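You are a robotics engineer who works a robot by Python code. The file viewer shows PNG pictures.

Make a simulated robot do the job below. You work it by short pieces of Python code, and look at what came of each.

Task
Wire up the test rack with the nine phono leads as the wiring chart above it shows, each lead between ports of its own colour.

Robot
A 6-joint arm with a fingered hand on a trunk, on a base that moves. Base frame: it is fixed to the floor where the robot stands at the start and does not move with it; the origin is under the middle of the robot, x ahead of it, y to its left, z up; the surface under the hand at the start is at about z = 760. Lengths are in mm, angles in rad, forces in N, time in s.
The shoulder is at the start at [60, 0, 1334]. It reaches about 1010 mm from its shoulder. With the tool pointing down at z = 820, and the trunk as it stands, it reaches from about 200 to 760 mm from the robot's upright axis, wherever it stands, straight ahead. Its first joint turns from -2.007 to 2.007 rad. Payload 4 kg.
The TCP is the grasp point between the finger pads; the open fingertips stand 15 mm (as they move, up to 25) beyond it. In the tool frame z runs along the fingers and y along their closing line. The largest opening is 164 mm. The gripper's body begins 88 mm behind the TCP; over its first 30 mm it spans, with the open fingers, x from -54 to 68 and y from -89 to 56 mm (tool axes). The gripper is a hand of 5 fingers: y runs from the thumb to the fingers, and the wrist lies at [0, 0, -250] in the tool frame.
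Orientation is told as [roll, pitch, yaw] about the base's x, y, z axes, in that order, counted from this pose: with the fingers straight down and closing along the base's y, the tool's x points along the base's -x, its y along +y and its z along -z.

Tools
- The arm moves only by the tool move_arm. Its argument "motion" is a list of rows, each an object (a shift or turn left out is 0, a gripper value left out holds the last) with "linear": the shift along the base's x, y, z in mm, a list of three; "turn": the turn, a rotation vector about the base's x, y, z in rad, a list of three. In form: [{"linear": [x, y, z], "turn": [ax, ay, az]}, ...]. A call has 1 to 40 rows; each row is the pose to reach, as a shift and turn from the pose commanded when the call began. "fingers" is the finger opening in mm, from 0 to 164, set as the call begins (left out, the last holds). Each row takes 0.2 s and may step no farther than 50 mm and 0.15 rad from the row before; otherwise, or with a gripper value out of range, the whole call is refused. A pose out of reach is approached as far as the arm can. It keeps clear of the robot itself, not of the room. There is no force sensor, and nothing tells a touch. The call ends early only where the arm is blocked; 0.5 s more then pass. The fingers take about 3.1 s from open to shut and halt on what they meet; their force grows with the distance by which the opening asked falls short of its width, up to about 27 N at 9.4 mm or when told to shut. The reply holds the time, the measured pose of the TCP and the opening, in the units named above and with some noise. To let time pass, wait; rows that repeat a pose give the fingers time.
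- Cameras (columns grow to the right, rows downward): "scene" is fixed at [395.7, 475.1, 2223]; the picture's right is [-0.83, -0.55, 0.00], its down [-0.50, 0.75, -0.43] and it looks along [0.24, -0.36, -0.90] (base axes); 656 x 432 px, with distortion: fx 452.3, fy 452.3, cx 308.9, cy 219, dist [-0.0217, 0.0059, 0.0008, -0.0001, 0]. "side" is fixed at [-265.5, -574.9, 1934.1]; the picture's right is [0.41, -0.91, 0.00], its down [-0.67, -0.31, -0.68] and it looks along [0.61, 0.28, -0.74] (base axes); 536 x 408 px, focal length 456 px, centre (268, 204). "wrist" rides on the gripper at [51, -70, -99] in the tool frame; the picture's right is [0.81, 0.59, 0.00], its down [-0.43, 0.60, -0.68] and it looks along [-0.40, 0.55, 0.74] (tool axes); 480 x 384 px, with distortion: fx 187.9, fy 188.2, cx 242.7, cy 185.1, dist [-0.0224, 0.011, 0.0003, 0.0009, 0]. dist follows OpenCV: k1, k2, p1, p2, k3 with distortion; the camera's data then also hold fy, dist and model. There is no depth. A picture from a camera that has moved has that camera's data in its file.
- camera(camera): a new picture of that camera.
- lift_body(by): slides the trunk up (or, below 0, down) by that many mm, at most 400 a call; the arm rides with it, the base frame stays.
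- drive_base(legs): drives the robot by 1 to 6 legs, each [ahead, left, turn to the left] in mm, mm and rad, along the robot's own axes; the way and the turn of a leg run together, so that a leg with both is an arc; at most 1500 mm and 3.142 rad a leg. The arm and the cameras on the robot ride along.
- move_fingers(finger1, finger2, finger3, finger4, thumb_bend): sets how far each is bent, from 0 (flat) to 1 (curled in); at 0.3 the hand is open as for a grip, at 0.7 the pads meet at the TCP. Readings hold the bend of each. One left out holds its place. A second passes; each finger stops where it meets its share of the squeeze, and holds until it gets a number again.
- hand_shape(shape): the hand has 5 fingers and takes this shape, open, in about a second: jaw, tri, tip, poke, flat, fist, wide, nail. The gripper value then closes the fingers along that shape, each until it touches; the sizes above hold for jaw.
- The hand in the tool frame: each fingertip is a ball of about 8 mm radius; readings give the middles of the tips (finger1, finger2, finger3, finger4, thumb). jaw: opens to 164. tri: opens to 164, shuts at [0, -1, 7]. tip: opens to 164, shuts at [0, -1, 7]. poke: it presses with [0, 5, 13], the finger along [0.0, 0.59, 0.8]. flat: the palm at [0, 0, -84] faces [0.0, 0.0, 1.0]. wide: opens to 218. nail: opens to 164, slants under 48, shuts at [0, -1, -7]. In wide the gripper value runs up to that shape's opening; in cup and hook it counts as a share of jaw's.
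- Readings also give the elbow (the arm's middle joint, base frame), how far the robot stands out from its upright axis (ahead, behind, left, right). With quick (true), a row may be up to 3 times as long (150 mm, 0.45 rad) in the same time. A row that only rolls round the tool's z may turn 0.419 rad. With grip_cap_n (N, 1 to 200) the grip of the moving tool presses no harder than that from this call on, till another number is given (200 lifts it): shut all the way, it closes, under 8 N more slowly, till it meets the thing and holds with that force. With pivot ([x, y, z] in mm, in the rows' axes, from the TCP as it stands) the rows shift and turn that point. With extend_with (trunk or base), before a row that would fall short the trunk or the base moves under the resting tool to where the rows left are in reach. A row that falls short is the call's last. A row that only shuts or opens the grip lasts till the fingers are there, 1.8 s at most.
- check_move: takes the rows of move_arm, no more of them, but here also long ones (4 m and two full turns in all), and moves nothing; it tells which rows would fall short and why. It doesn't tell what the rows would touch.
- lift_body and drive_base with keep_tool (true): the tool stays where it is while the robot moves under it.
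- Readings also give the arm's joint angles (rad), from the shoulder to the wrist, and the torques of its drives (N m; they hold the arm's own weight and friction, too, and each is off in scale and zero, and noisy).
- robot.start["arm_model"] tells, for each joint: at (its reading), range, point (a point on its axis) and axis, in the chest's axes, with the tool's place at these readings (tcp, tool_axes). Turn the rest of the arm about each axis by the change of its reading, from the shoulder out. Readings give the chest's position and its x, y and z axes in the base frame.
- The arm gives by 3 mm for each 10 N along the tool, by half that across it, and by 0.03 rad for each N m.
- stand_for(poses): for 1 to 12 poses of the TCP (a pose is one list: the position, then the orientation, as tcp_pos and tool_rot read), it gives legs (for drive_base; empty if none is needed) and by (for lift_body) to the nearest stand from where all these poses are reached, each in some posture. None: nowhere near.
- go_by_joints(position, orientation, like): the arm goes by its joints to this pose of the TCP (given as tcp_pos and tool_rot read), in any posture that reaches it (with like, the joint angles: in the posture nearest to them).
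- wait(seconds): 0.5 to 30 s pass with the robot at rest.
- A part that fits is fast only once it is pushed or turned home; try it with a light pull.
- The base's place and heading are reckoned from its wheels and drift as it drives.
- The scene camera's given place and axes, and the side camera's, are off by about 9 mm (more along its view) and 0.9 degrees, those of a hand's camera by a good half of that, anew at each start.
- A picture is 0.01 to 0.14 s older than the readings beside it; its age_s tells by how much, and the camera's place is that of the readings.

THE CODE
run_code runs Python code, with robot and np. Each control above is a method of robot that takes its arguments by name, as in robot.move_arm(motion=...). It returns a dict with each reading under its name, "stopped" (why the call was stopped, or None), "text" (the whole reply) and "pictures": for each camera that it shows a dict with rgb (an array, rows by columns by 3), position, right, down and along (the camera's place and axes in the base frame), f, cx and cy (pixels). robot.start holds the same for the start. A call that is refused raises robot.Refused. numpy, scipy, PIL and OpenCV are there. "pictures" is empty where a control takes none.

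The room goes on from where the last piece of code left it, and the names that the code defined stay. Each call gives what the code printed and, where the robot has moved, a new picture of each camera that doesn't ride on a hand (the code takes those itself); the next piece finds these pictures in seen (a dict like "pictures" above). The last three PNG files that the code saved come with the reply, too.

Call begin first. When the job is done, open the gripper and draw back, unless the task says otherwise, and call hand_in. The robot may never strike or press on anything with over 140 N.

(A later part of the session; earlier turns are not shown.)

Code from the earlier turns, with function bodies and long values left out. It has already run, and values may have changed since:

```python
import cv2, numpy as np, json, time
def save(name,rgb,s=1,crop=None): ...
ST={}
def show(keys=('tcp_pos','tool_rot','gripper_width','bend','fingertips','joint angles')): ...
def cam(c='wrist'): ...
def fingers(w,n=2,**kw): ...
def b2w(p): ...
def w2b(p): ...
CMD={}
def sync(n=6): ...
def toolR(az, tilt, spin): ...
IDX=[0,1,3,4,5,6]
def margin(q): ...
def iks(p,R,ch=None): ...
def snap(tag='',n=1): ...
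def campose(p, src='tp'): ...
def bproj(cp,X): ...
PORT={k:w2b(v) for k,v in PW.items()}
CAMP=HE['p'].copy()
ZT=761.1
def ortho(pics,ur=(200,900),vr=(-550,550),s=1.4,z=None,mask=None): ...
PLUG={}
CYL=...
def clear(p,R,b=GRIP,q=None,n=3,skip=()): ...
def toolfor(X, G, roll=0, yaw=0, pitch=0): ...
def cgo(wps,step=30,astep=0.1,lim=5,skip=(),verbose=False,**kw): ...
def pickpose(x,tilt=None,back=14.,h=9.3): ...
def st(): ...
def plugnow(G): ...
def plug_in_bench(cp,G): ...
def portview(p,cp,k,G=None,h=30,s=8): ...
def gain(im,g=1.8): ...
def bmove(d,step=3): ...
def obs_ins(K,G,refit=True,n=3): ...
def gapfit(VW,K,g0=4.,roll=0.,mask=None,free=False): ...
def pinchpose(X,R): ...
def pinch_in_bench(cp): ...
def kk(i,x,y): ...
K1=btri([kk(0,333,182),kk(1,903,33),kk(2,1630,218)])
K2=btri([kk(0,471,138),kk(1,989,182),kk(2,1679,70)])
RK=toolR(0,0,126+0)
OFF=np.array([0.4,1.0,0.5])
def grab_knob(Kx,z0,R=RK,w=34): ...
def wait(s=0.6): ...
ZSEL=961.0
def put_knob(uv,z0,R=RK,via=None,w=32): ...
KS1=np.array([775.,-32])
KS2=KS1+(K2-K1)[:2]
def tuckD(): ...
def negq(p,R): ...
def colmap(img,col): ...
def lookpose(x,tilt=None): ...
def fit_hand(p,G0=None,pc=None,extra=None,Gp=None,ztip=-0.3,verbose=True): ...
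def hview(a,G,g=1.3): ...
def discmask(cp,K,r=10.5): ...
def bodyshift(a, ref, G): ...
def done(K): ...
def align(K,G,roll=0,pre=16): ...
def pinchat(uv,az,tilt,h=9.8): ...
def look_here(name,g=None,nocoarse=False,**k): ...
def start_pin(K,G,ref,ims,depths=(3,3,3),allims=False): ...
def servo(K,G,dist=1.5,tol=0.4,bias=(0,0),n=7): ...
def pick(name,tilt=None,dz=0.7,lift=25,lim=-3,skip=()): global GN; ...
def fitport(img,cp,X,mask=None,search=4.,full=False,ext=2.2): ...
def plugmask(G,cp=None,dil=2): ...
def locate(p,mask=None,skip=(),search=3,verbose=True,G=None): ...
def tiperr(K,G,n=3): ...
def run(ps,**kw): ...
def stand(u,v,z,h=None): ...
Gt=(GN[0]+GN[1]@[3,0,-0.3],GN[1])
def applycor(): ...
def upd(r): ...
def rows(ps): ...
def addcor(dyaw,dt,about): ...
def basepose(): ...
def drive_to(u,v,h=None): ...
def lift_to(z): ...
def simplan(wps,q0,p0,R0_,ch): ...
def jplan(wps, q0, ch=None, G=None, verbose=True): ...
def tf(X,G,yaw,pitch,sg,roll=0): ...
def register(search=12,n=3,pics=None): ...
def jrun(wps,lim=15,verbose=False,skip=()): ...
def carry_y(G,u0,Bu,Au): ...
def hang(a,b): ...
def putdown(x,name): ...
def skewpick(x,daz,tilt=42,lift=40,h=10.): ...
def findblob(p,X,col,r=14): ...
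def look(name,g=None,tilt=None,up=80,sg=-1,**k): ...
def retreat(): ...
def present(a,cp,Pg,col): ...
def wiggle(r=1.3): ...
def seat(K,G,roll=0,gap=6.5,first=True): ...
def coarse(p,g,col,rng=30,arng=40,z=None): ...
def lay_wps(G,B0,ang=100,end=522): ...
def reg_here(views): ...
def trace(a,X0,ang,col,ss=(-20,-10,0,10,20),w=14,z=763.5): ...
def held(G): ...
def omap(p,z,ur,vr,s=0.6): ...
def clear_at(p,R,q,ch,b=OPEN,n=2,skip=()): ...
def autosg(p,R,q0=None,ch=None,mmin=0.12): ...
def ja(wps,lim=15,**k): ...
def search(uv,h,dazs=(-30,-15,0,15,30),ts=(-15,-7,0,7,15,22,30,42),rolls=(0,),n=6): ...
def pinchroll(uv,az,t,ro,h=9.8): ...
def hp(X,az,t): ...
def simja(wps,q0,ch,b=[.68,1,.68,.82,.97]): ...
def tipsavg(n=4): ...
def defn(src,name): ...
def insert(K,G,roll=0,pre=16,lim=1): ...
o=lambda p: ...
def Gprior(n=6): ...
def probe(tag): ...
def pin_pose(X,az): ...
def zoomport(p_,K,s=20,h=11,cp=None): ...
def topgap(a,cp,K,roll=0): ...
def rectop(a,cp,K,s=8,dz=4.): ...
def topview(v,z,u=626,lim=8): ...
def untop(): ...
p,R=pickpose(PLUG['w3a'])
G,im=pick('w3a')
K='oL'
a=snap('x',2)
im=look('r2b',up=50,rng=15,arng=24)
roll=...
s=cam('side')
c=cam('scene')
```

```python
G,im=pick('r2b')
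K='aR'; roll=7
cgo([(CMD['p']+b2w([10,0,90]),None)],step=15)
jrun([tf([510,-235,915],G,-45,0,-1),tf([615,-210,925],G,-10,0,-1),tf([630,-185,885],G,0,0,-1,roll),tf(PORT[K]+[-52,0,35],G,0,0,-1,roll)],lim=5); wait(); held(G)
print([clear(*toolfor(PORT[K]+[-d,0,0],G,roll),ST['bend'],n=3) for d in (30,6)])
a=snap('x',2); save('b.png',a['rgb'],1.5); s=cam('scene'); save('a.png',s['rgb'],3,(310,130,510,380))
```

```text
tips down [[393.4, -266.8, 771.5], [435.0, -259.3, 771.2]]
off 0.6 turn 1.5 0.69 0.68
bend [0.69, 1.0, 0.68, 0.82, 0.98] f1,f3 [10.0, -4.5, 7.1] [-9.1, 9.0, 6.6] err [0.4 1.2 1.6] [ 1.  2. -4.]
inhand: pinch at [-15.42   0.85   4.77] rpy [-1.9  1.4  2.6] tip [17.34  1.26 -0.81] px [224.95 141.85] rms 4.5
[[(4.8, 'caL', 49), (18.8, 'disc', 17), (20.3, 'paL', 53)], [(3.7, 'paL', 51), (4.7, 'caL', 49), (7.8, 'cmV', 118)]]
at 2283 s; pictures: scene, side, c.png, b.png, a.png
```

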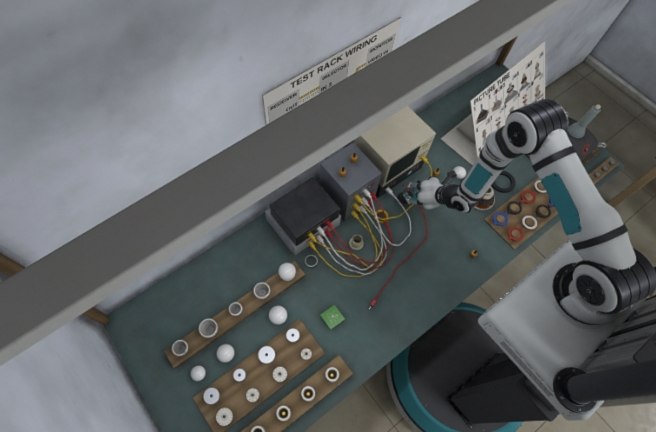

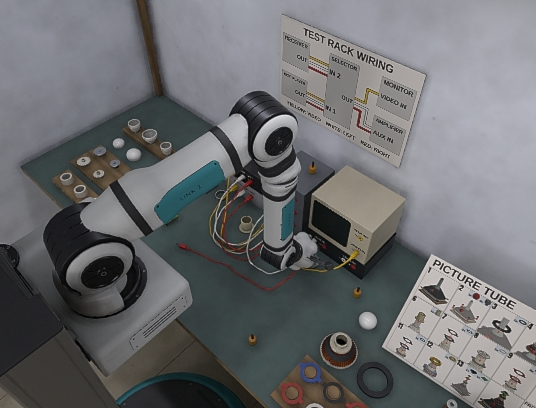

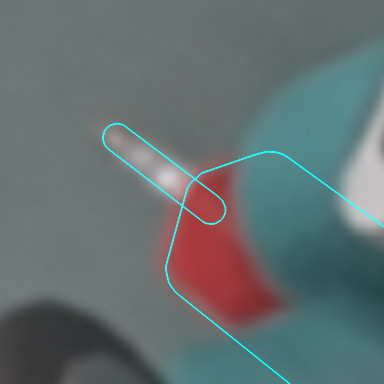

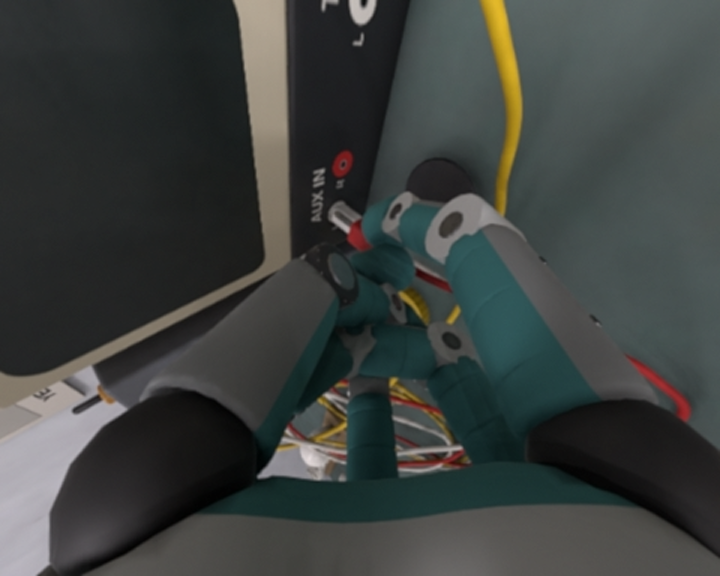

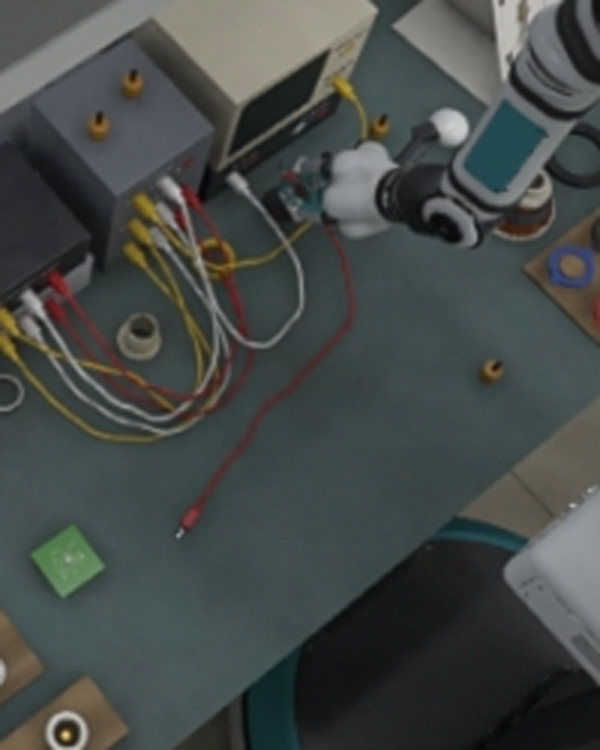

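```python
insert(K,G,9,lim=0); save('b.png',cam()['rgb'],1.5)
```

```text
loc [0.08 0.29 0.37] [ 0.  -0.3  0.2] [('aR', 0.02, np.float64(0.07))]
inhand: pinch at [-16.85   0.12   5.7 ] rpy [-1.8 -0.5  3.1] tip [18.51  1.98 -0.19] px [223.12 141.97] rms 4.4
bias [0.37 0.28]
servo 2 [-0.16 -0.13  0.14]
tip [0.7 0.5 0.6] sh [0.25 0.  ] dep 0.4 dT 0.1 | tip [ 3.5  0.8 -0.3] sh [0.75 0.5 ] dep 2.6 dT -0.1 | tip [4.9 0.4 0.1] sh [1.25 1.  ] dep 3.3 dT -1.2
tip [ 8.5  0.8 -0.1] sh [2.   1.25] dep 6.1 dT -0.9 | tip [10.2  0.5 -0.4] sh [2.25 1.5 ] dep 7.5 dT -1.1
no ports behind [-39.   -0.4   0.4] | [-37.6   0.1   0.8] F3 s17 | [-33.6   0.    2.3] F6 s17 | wig | [-31.3  -0.6   2.2] F6 s17 | [-29.9  -0.1   1.9] F5 s17 | [-28.1  -0.1   1.8] F7 s17
gap -0.01 roll 7.3 pitch -0.4 yaw -0.7 rms 4.5
at 2317 s; pictures: scene, side, c.png, a.png, b.png
```

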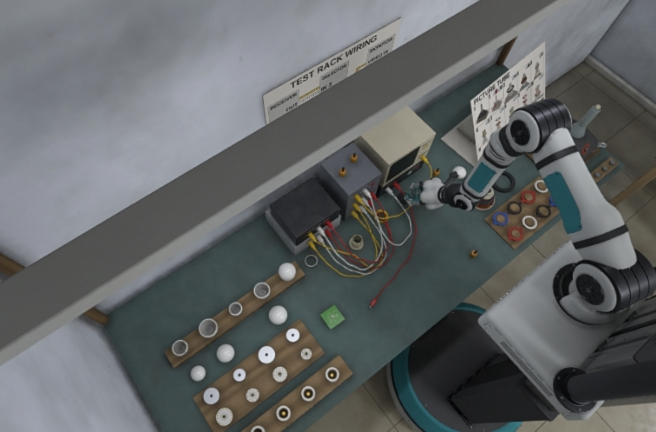

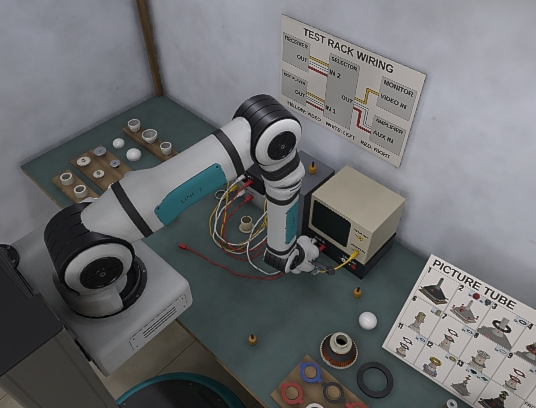

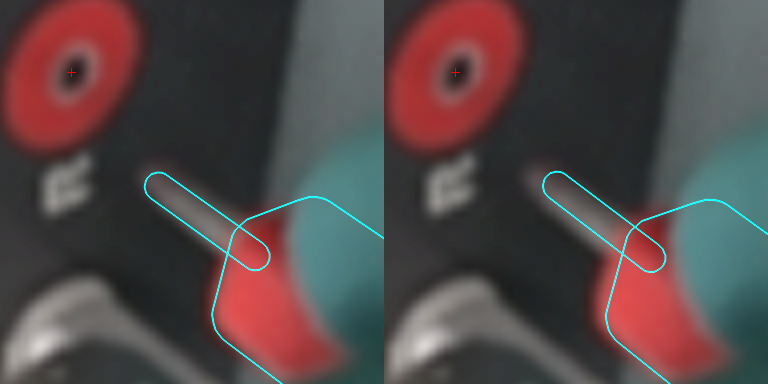

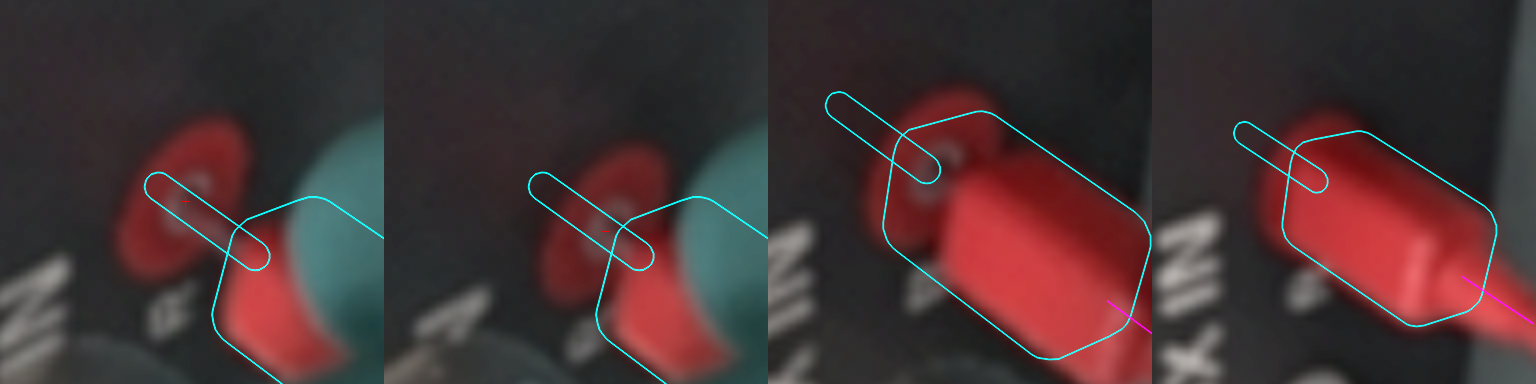

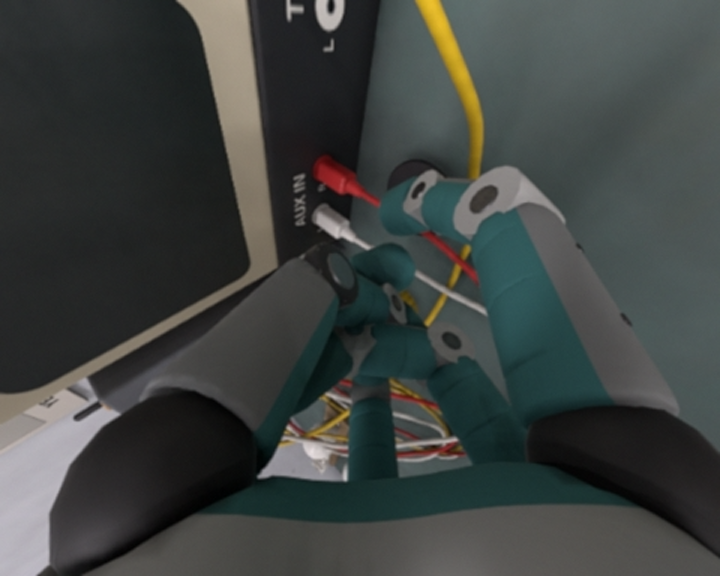

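```python
cgo([(CMD['p']+b2w([-10,0,70]),None)],lim=0)
jrun([(*pinchat([530,-170],0,42,h=220),-1),(*pinchat([440,40],65,42,h=220),-1)],lim=15)
im=look('r2a',g=np.array([392,168,np.radians(108)]),up=50,rng=20,arng=24); st(); save('a.png',im)
```

```text
r2a [397.51  170.12    1.882] 107.8 was [392.    168.      1.885] 2.7 1
[(-0.2, 'table', 17), (92.7, 'pcb', 17), (103.7, 'sleeve2', 118)]
bend [0.64, 1.0, 0.64, 0.82, 0.97] f1,f3 [18.4, -7.2, 6.0] [-11.8, 16.8, 7.3] err [ 0.9  3.8 -0.2] [-4.  0.  1.]
at 2325 s; pictures: scene, side, a.png
```

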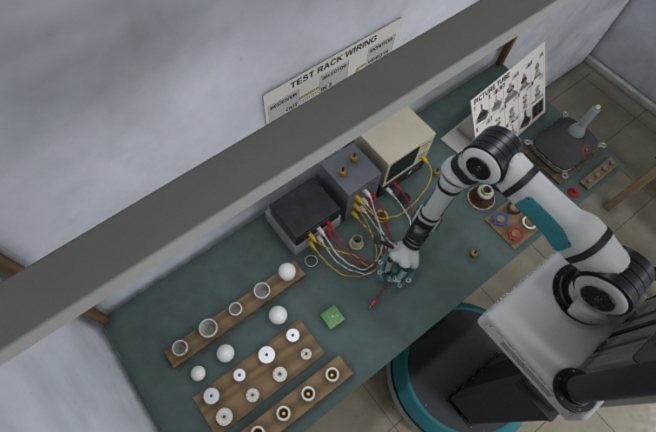

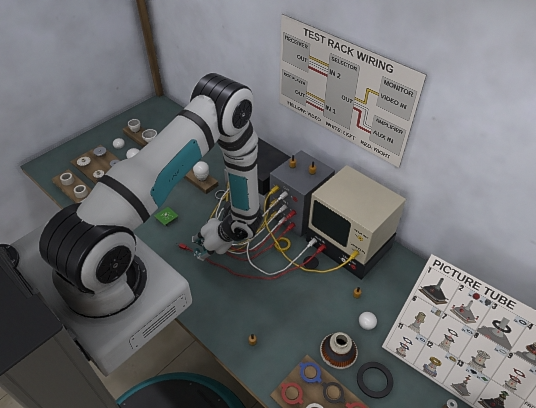

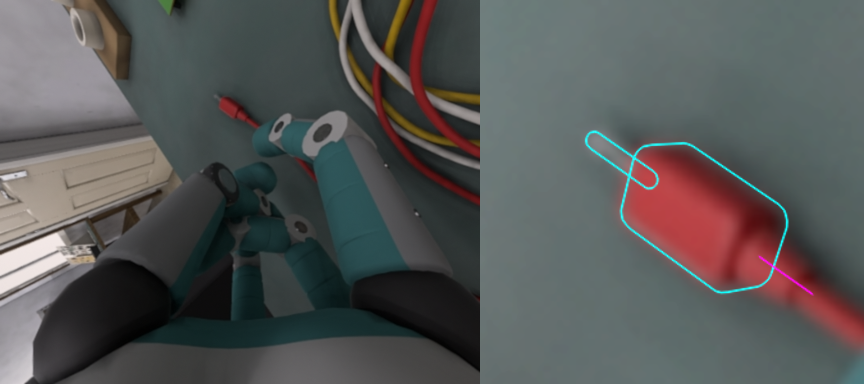

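```python
wait(1); st(); sync(8); im=look_here('r2a',rng=8,arng=8)
G,im=pick('r2a')
K='oR'; roll=16
print([clear(*toolfor(PORT[K]+[-d,0,0],G,roll),ST['bend'],n=2) for d in (30,6)])
cgo([(CMD['p']+b2w([0,-20,70]),None)],step=15)
jrun([tf([430,70,940],G,75,0,-1),tf([490,-20,975],G,30,0,-1),tf([575,-44,990],G,5,0,-1,roll),tf(PORT[K]+[-55,0,35],G,0,0,-1,roll)],lim=8); wait(); held(G)
a=snap('x',2); save('b.png',a['rgb'],1.5); s=cam('scene'); save('a.png',s['rgb'],3,(310,130,510,380))
```

```text
bend [0.64, 1.0, 0.64, 0.82, 0.97] f1,f3 [18.4, -7.2, 6.0] [-11.8, 16.8, 7.3] err [ 1.   3.7 -0.1] [-4.  0.  1.]
r2a [397.536 170.054   1.881] 107.8 was [397.51  170.12    1.882] 2.5 1
tips down [[418.5, 171.2, 772.5], [378.4, 159.0, 771.2]]
off 0.3 turn 3.3 0.68 0.67
bend [0.68, 1.0, 0.67, 0.82, 0.98] f1,f3 [9.8, -5.9, 7.0] [-7.5, 8.6, 7.2] err [-0.7 -1.4  0.8] [ 0. -4. -2.]
inhand: pinch at [-15.1    0.4    5.13] rpy [ 3.7 -0.5  0.3] tip [17.58 -0.1  -0.22] px [224.65 140.34] rms 3.0
[[(7.4, 'coL', 50), (21.1, 'poL', 53)], [(5.5, 'poL', 51), (7.4, 'coL', 50)]]
Traceback (most recent call last):
  File "code196", line 6, in <module>
    jrun([tf([430,70,940],G,75,0,-1),tf([490,-20,975],G,30,0,-1),tf([575,-44,990],G,5,0,-1,roll),tf(PORT[K]+[-55,0,35],G,0,0,-1,roll)],lim=8); wait(); held(G)
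    ~~~~^^^^^^^^^^^^^^^^^^^^^^^^^^^^^^^^^^^^^^^^^^^^^^^^^^^^^^^^^^^^^^^^^^^^^^^^^^^^^^^^^^^^^^^^^^^^^^^^^^^^^^^^^^^^^^^^^^^^^^^^^^^^^^^^^^^^^
  File "code70", line 4, in jrun
    if w[0]<lim or m<0.04: raise RuntimeError('jrun %s %s'%(w,m))
                           ^^^^^^^^^^^^^^^^^^^^^^^^^^^^^^^^^^^^^^
RuntimeError: jrun (37.7, 'coL', 53) 0.02374628502854348
at 2337 s; pictures: scene, side, c.png
```

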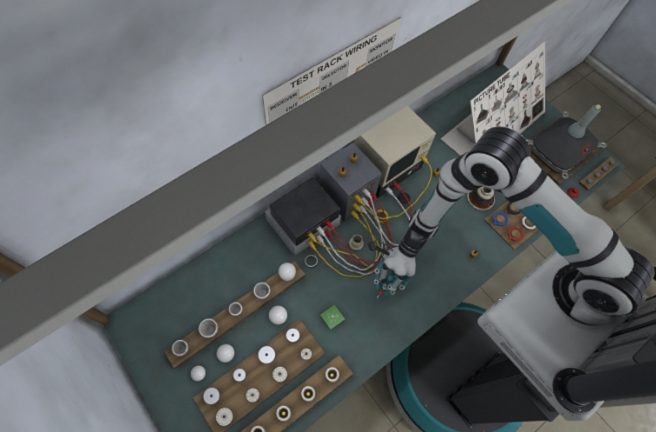

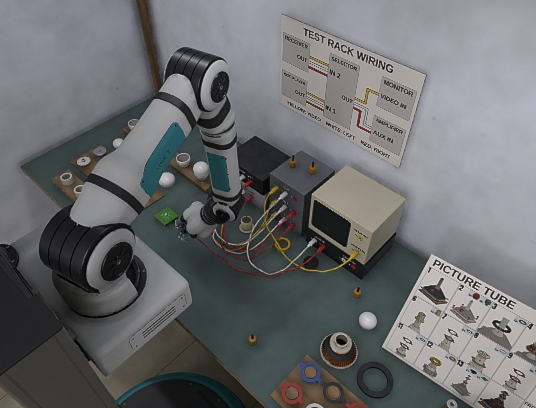

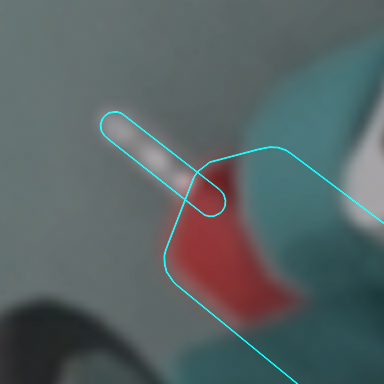

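```python
jrun([tf([455,70,940],G,75,0,-1),tf([530,-15,975],G,32,0,-1),tf([590,-44,985],G,5,0,-1,roll),tf(PORT[K]+[-55,0,35],G,0,0,-1,roll)],lim=8,verbose=True); wait(); held(G); st()
a=snap('x',2); save('b.png',a['rgb'],1.5); s=cam('scene'); save('a.png',s['rgb'],3,(310,130,510,380))
```

```text
[449.  52. 952.] [ 0.    0.83  2.31 -1.23 -0.73 -2.61] m 0.26 elbow [ 356. -104. 1543.]
   [514. -24. 987.] [-0.01  0.71  2.43 -0.47 -0.73 -2.6 ] m 0.13 elbow [ 327. -101. 1578.]
   [572. -48. 996.] [-0.    0.71  2.32 -0.35 -0.65 -2.14] m 0.24 elbow [ 327. -102. 1577.]
   [610. -46. 967.] [-0.05  0.82  2.19 -0.21 -0.62 -2.15] m 0.38 elbow [ 353.  -90. 1546.]
bend [0.68, 1.0, 0.67, 0.82, 0.96] f1,f3 [9.8, -5.9, 7.0] [-7.5, 8.6, 7.2] err [-0.7 -1.9  0.4] [-0.  2.  3.]
at 2343 s; pictures: scene, side, b.png, a.png
```

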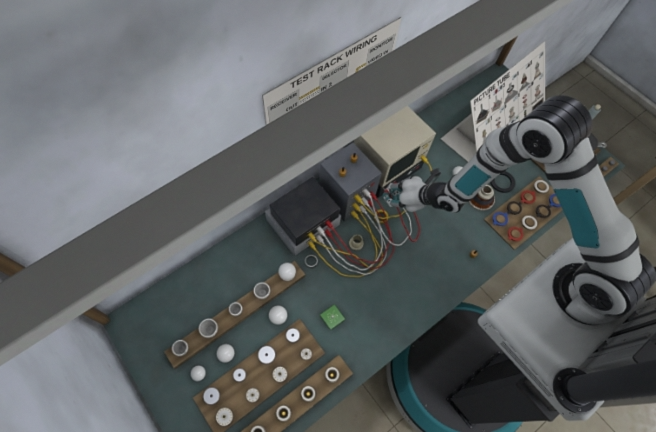

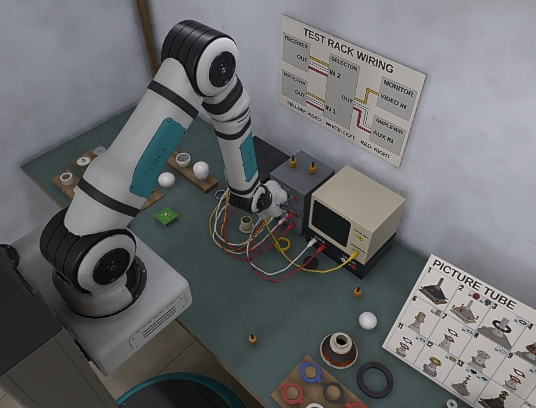

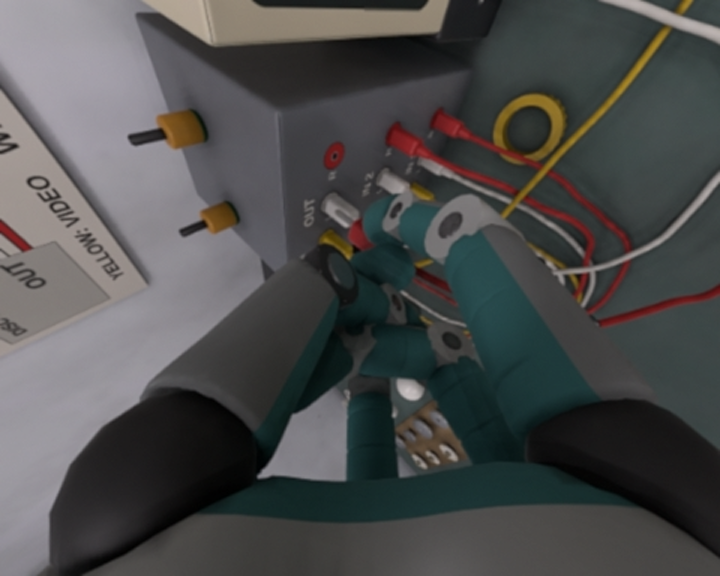

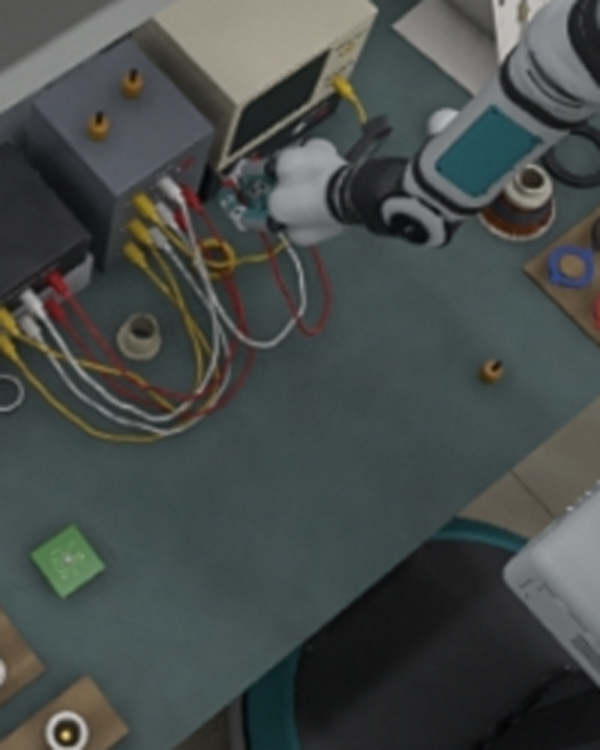

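```python
insert(K,G,roll); save('b.png',cam()['rgb'],1.5)
```

```text
loc [ 0.3  -0.23  0.07] [-0.  -0.1 -0.2] [('oR', 0.01, np.float64(0.06))]
inhand: pinch at [-15.6    0.44   5.01] rpy [0.7 0.1 3. ] tip [18.01  1.   -0.36] px [224.03 141.21] rms 4.0
bias [ 0.65 -0.05]
servo 3 [-0.56 -0.36 -0.09]
no ports no ports no ports tip [ 1.2  1.6 -0.9] sh [0.25 0.  ] dep 1.0 dT 0.2 | tip [ 2.5  0.5 -0.5] sh [1.   0.25] dep 1.5 dT -0.1 | tip [5.3 0.6 1.2] sh [2.   0.75] dep 3.1 dT -1.2
no ports no ports no ports tip [ 6.9  0.9 -0.5] sh [2.75 1.  ] dep 4.0 dT -0.6 | tip [9.  0.1 0.5] sh [3.   1.25] dep 5.7 dT -0.8
no ports no ports no ports no ports no ports no ports no ports no ports behind [-38.3  -0.6   0.5] | [-36.   -0.3   2. ] F2 s17 | [-32.6   0.    4.1] F6 s17 | [-32.6  -2.    0.3] F3 s16 | [-31.9  -2.    0. ] F4 s16 | [-27.    0.8   4.2] F8 s15
no ports gap -0.18 roll 17.2 pitch -0.8 yaw -1.6 rms 4.2
at 2378 s; pictures: scene, side, c.png, a.png, b.png
```

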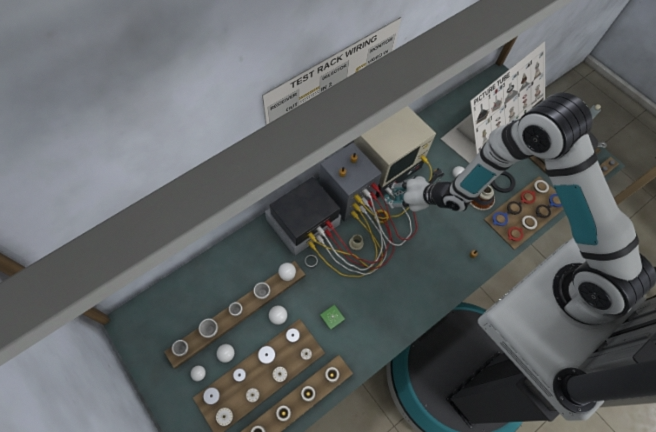

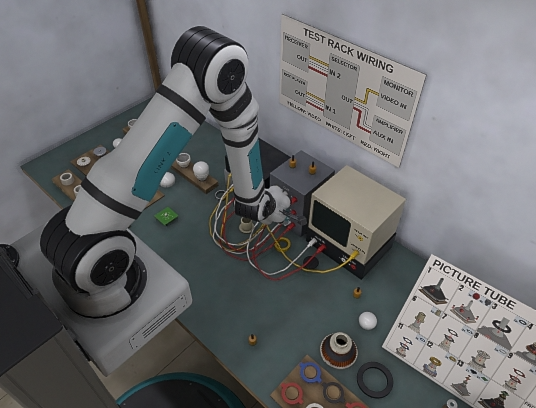

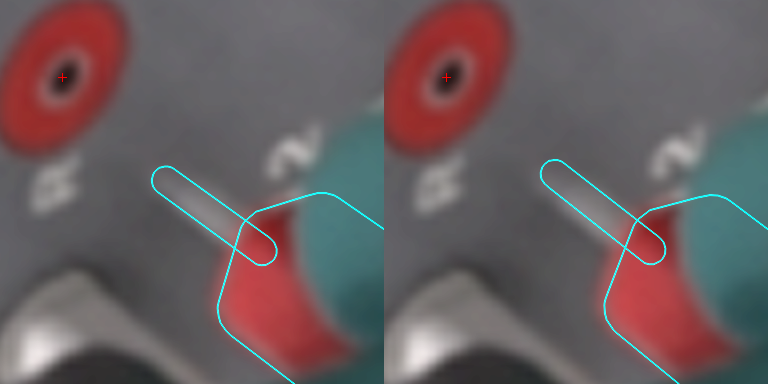

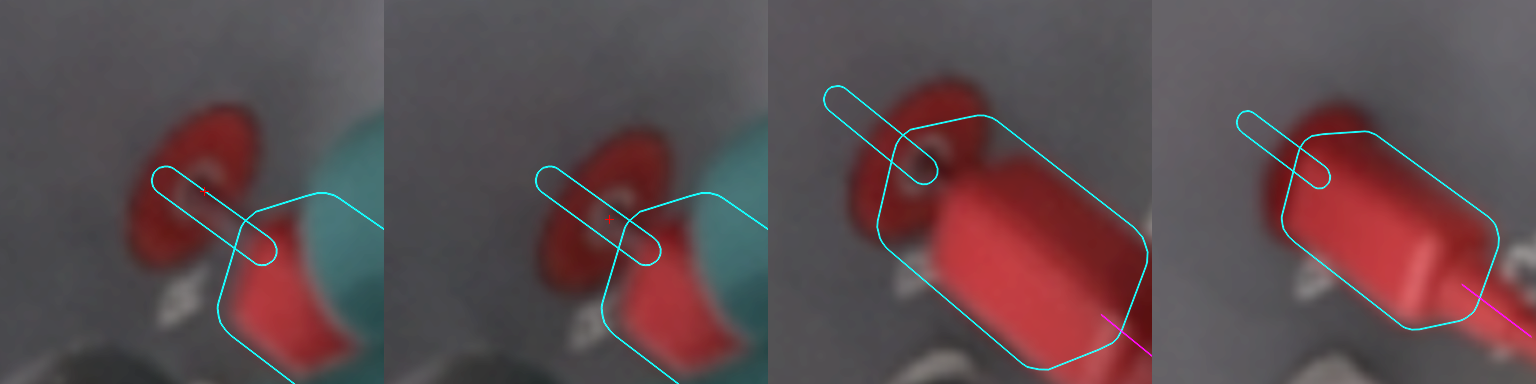

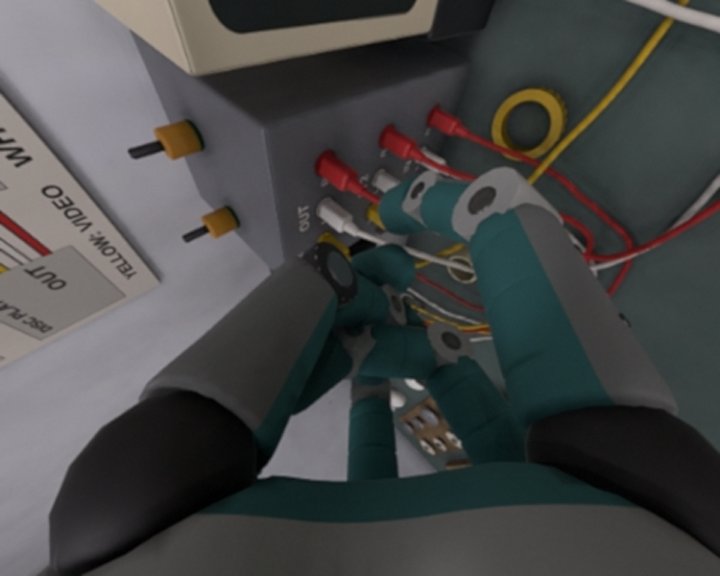

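```python
cgo([(CMD['p']+b2w([-25,0,50]),None)],lim=0)
TV={}
TV['sel']=topview(-25,968,u=630)
cgo([(CMD['p']+b2w([0,-140,10]),None)],lim=8)
TV['amp']=topview(-170,905,u=630)
cgo([(CMD['p']+b2w([0,0,90]),None),(b2w([626,165,995]),None)],lim=8)
TV['rec']=topview(165,915,u=630)
save('a.png',np.vstack([np.hstack([rectop(*TV['sel'],k,s=7) for k in ('oV','oL','oR')]+[rectop(*TV['amp'],k,s=7) for k in ('aL','aR','mV')]),np.hstack([rectop(*TV['rec'],k,s=7) for k in ('rV','rL','rR','dV','dL','dR')])]))
save('b.png',np.hstack([TV[k][0]['rgb'][:240] for k in ('rec','sel','amp')]),1.3)
```

```text
path 5 clear (21.0, 'mon', 11, 1) margin -0.70 step 0.30 err 0.0000 [ 0.13  0.76  1.93  3.56 -0.11 -1.16]
Traceback (most recent call last):
  File "code199", line 4, in <module>
    cgo([(CMD['p']+b2w([0,-140,10]),None)],lim=8)
    ~~~^^^^^^^^^^^^^^^^^^^^^^^^^^^^^^^^^^^^^^^^^^
  File "code24", line 11, in cgo
    if not checkpath(ps,ST['bend'],lim,skip,verbose=verbose): raise RuntimeError('path not ok')
                                                              ^^^^^^^^^^^^^^^^^^^^^^^^^^^^^^^^^
RuntimeError: path not ok
at 2393 s; pictures: scene, side
```

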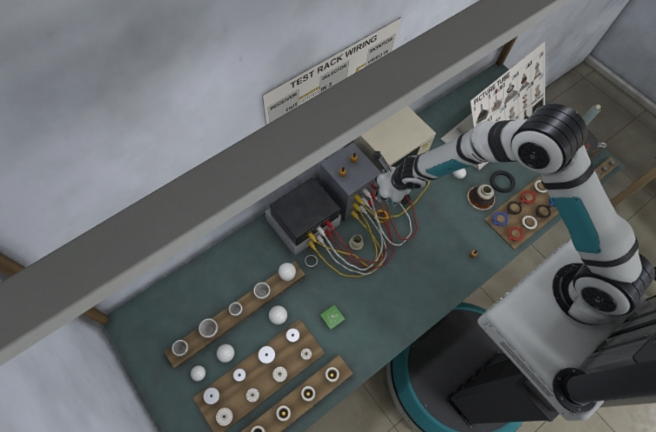

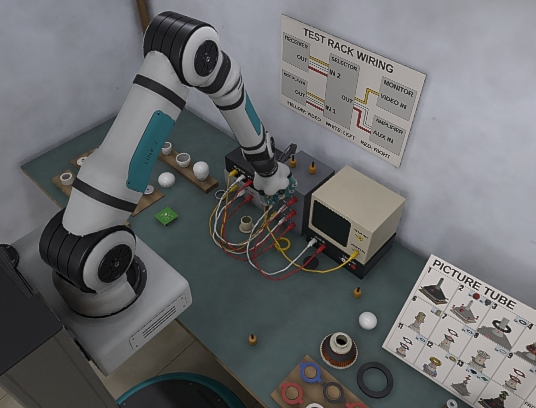

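```python
RT=toolR(0,20,-54)
def tv(v,z,u=630):
    c=w2b(CMD['p']); ja([(b2w([612,c[1],990]),RT),(b2w([612,v,990]),RT),(b2w([u,v,z]),RT)],lim=8); wait(); a=snap('top',6); return a,campose(a)
TV['amp']=tv(-170,905)
TV['rec']=tv(165,918)
save('a.png',np.vstack([np.hstack([rectop(*TV['sel'],k,s=7) for k in ('oV','oL','oR')]+[rectop(*TV['amp'],k,s=7) for k in ('aL','aR','mV')]),np.hstack([rectop(*TV['rec'],k,s=7) for k in ('rV','rL','rR','dV','dL','dR')])]))
save('b.png',np.hstack([TV[k][0]['rgb'][:240] for k in ('rec','sel','amp')]),1.3)
```

```text
at 2414 s; pictures: scene, side, a.png, b.png
```

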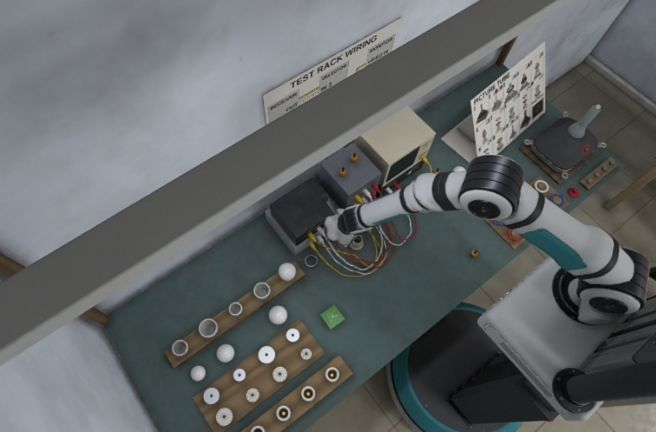

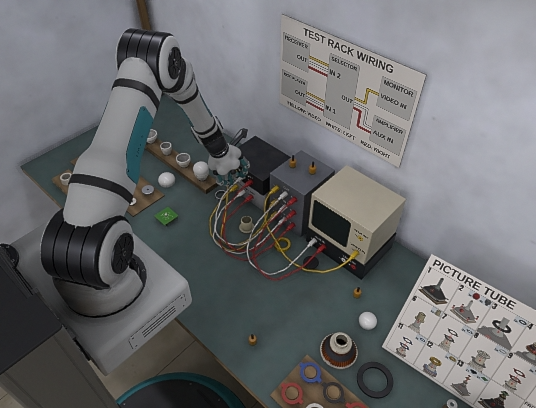

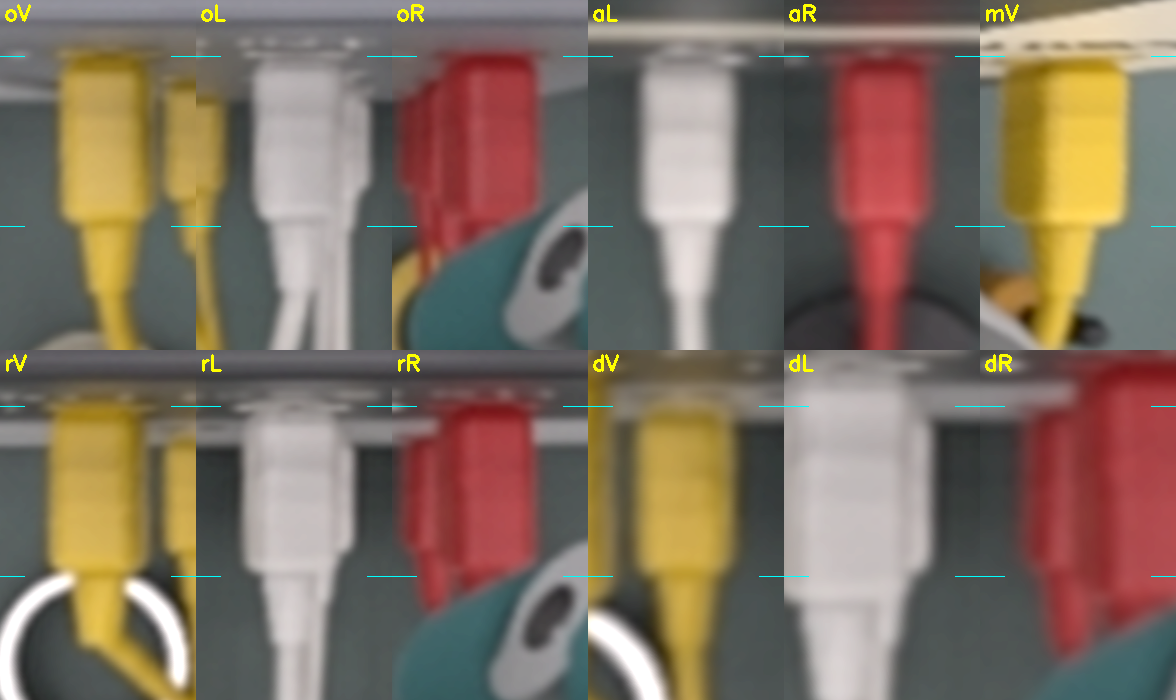

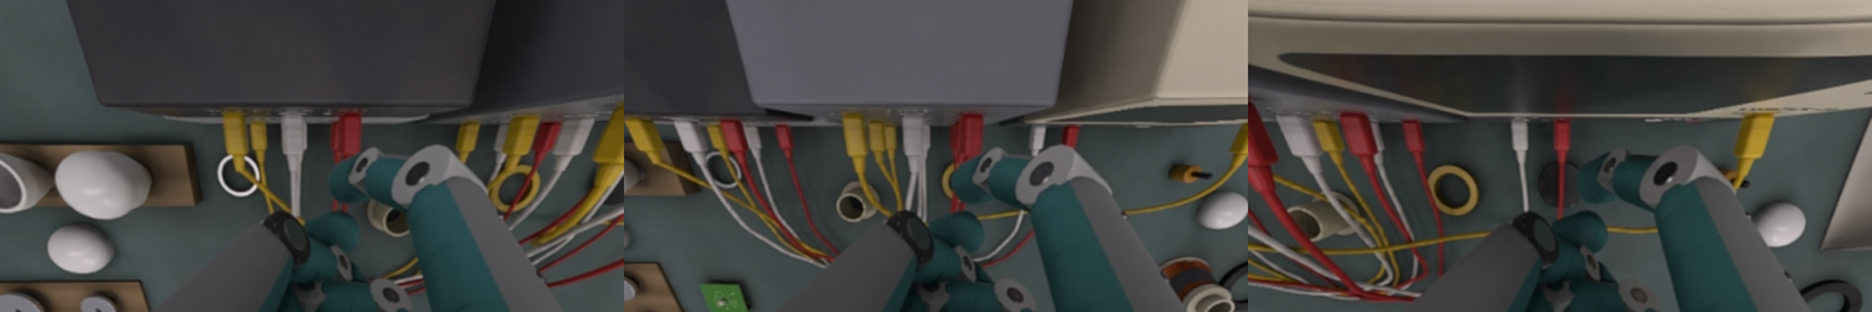

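```python
save('a.png',np.hstack([rectop(*TV['rec'],k,s=7,dz=2) for k in ('i1V','i2V')]+[rectop(*TV['amp'],k,s=7,dz=2) for k in ('i1L','i2L','i1R','i2R')]))
c=w2b(CMD['p']); ja([(b2w([590,165,1000]),RT),(b2w([560,150,1000]),toolR(0,15,30)),(b2w([540,130,960]),RK)],lim=12); wait(); a1=snap('m',4)
ja([(b2w([540,130,900]),RK)],lim=12); wait(); a2=snap('m',4)
def mk(p):
    m=ortho([p],ur=(421,580),vr=(31,230),s=4,z=766).copy()
    for Kx in (K1,K2):
        c=(int((230-Kx[1])*4),int((580-Kx[0])*4)); cv2.circle(m,c,44,(255,128,0),1); cv2.circle(m,c,200,(0,255,255),1)
    return m
save('b.png',np.hstack([mk(a1),mk(a2)])); print(K1,K2,KS1,KS2,OFF,ZSEL)
for X in ([*KS1[:2],ZSEL+19],[*KS1[:2],ZSEL+89],[*KS2[:2],ZSEL+89],[460,103,780],[476,165,780],[470,130,1050]):
    print(X,[(q[IDX].round(2).tolist(),round(float(margin(q)),2),clear(b2w(X),RK,[.62]*5,q,1,skip=('k1top','k2top','table','sel'))) for q in iks(b2w(X),RK)])
```

```text
[499.951  99.393 803.337] [481.123 162.472 802.208] [775. -32.] [756.172  31.079] [0.4 1.  0.5] 961.0
[np.float64(775.0), np.float64(-32.0), 980.0] [([-0.09, 1.25, 0.88, 0.0, 1.02, -0.53], 0.4, [(18.0, 'mon', 63)]), ([-0.09, 1.25, 0.88, -3.14, -1.02, 2.62], -0.28, [(18.0, 'mon', 63)])]
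[np.float64(775.0), np.float64(-32.0), 1050.0] [([-0.09, 1.12, 0.93, 0.0, 1.09, -0.53], 0.32, [(39.6, 'wall', 41)]), ([-0.09, 1.12, 0.93, -3.14, -1.09, 2.62], -0.28, [(39.6, 'wall', 41)])]
[np.float64(756.1721027782796), np.float64(31.078864654940347), 1050.0] [([-0.19, 1.09, 0.99, 0.0, 1.06, -0.43], 0.35, [(58.5, 'wall', 41)]), ([-0.19, 1.09, 0.99, -3.14, -1.06, 2.71], -0.28, [(58.5, 'wall', 41)])]
[460, 103, 780] [([-0.48, 1.21, 1.78, 0.01, 0.15, -0.15], 0.79, [(50.4, 'sleeve2', 41)]), ([-0.48, 1.21, 1.78, -3.13, -0.15, 2.99], -0.27, [(50.4, 'sleeve2', 41)])]
[476, 165, 780] [([-0.58, 1.24, 1.63, 0.0, 0.26, -0.05], 0.93, [(60.9, 'pcb', 25)]), ([-0.58, 1.24, 1.63, -3.14, -0.26, 3.09], -0.28, [(60.9, 'pcb', 25)])]
[470, 130, 1050] [([-0.52, 0.53, 2.03, 0.0, 0.58, -0.1], 0.54, [(59.3, 'beam', 126)]), ([-0.52, 0.53, 2.03, -3.14, -0.58, 3.04], -0.28, [(59.3, 'beam', 126)])]
at 2429 s; pictures: scene, side, a.png, b.png
```

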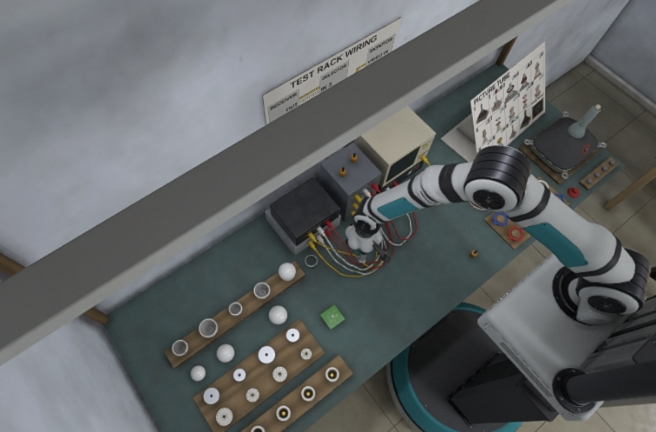

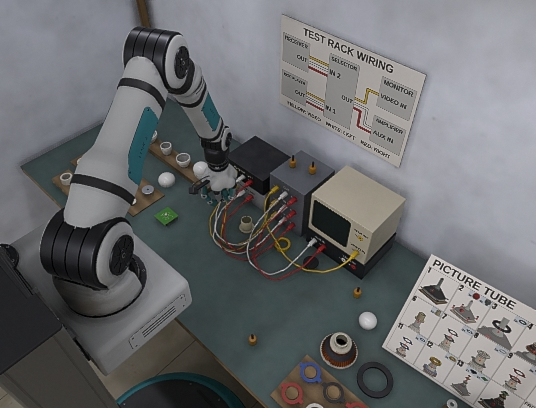

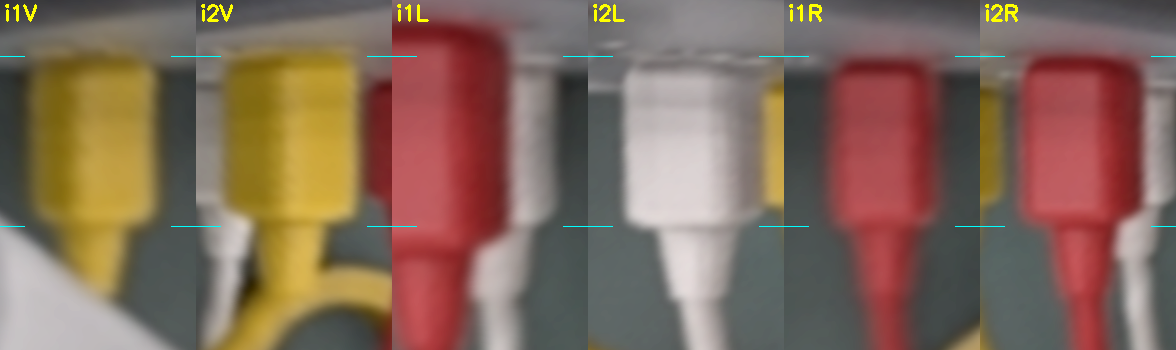

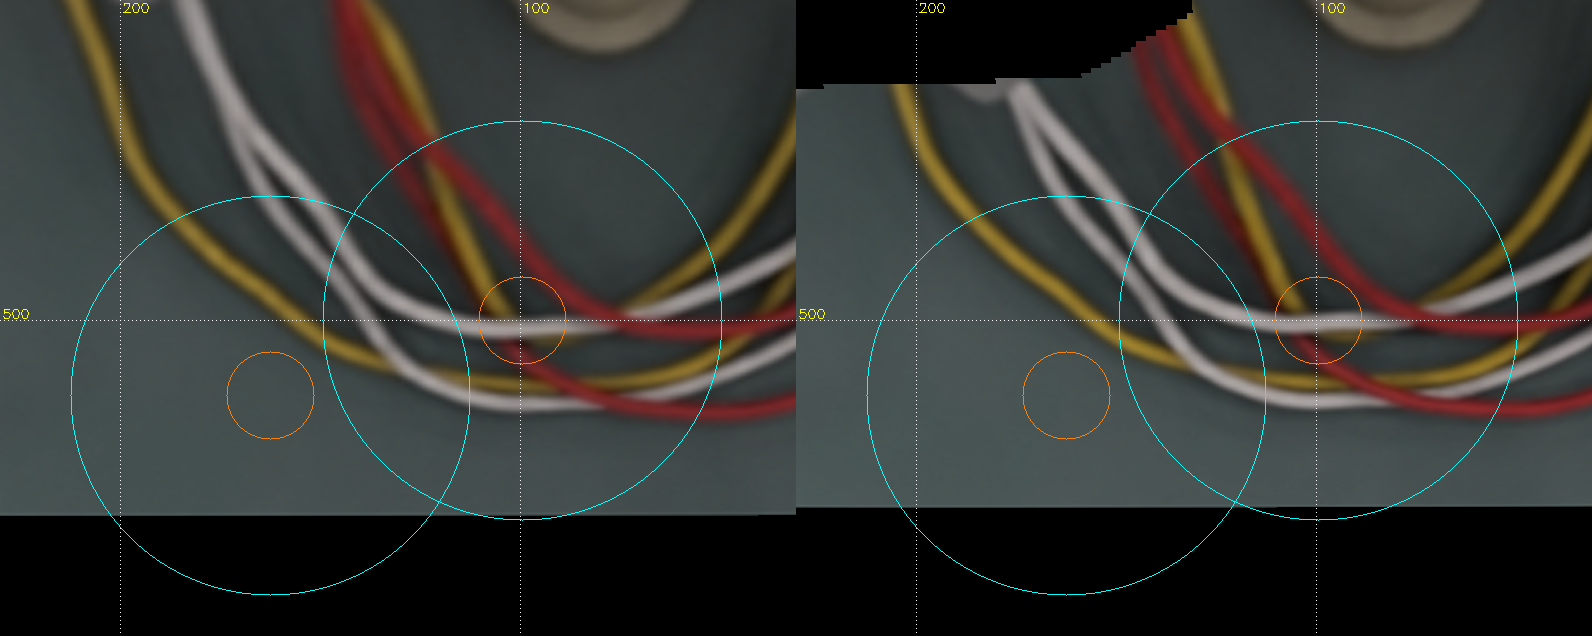

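```python
cgo([(b2w([540,130,1060]),RK)],lim=15)
r=upd(robot.hand_shape(shape='jaw')); fingers(34,14); wait(); show(('gripper_width','bend','fingertips')); JB=list(ST['bend'])
T1=np.array([462,101.]); T2=np.array([478,164.])
print('grab2',clear(b2w([*KS2[:2],ZSEL+21]),RK,JB,None,3,skip=('k2top',)))
CYL['k2b']=(T2[0],T2[1],11,803)
for sp in (90,126,162):
    R=toolR(0,0,sp); print(sp,'grab1',clear(b2w([*KS1[:2],ZSEL+22]),R,JB,None,3,skip=('k1top','k2top')),'put1',clear(b2w([*T1,ZT+22]),R,JB,None,3))
del CYL['k2b']
cgo([(b2w([*KS2[:2],ZSEL+100]),RK)],lim=15); wait(); a=snap('k',3); cp=campose(a); im=a['rgb'].copy(); im=cv2.resize(im,None,fx=3,fy=3,interpolation=cv2.INTER_CUBIC)
th=np.linspace(0,2*np.pi,30)
for Kx in (KS1,KS2):
    for z,r_ in ((0,10.5),(21,10.5),(41,3)):
        uv=bproj(cp,np.c_[Kx[0]+r_*np.cos(th),Kx[1]+r_*np.sin(th),ZSEL+z+0*th]); cv2.polylines(im,[np.round((uv+.5)*3-.5).astype(np.int32)],True,(0,255,255),1)
save('a.png',im[:750,200:1240])
```

```text
gripper_width 34.0; bend [0.62, 0.62, 0.62, 0.62, 0.62]; fingertips [[23.2, -8.3, 6.1], [15.1, 19.7, 6.1], [-13.8, 20.0, 5.8], [-24.0, -8.5, 6.6], [-0.7, -24.9, 7.1]]; 
grab2 [(-1.8, 'k1top', 63), (6.2, 'sel', 17), (58.5, 'wall', 41)]
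90 grab1 [(7.2, 'sel', 17), (19.6, 'mon', 64), (50.4, 'wall', 41)] put1 [(7.2, 'table', 17), (14.2, 'k2b', 9), (57.2, 'sleeve2', 41)]
126 grab1 [(7.2, 'sel', 17), (19.6, 'mon', 64), (39.6, 'wall', 41)] put1 [(-1.4, 'k2b', 27), (7.2, 'table', 17), (48.9, 'sleeve2', 41)]
162 grab1 [(7.2, 'sel', 17), (19.6, 'mon', 82), (50.4, 'wall', 59)] put1 [(7.2, 'table', 17), (14.2, 'k2b', 27), (57.2, 'sleeve2', 59)]
at 2438 s; pictures: scene, side, a.png
```

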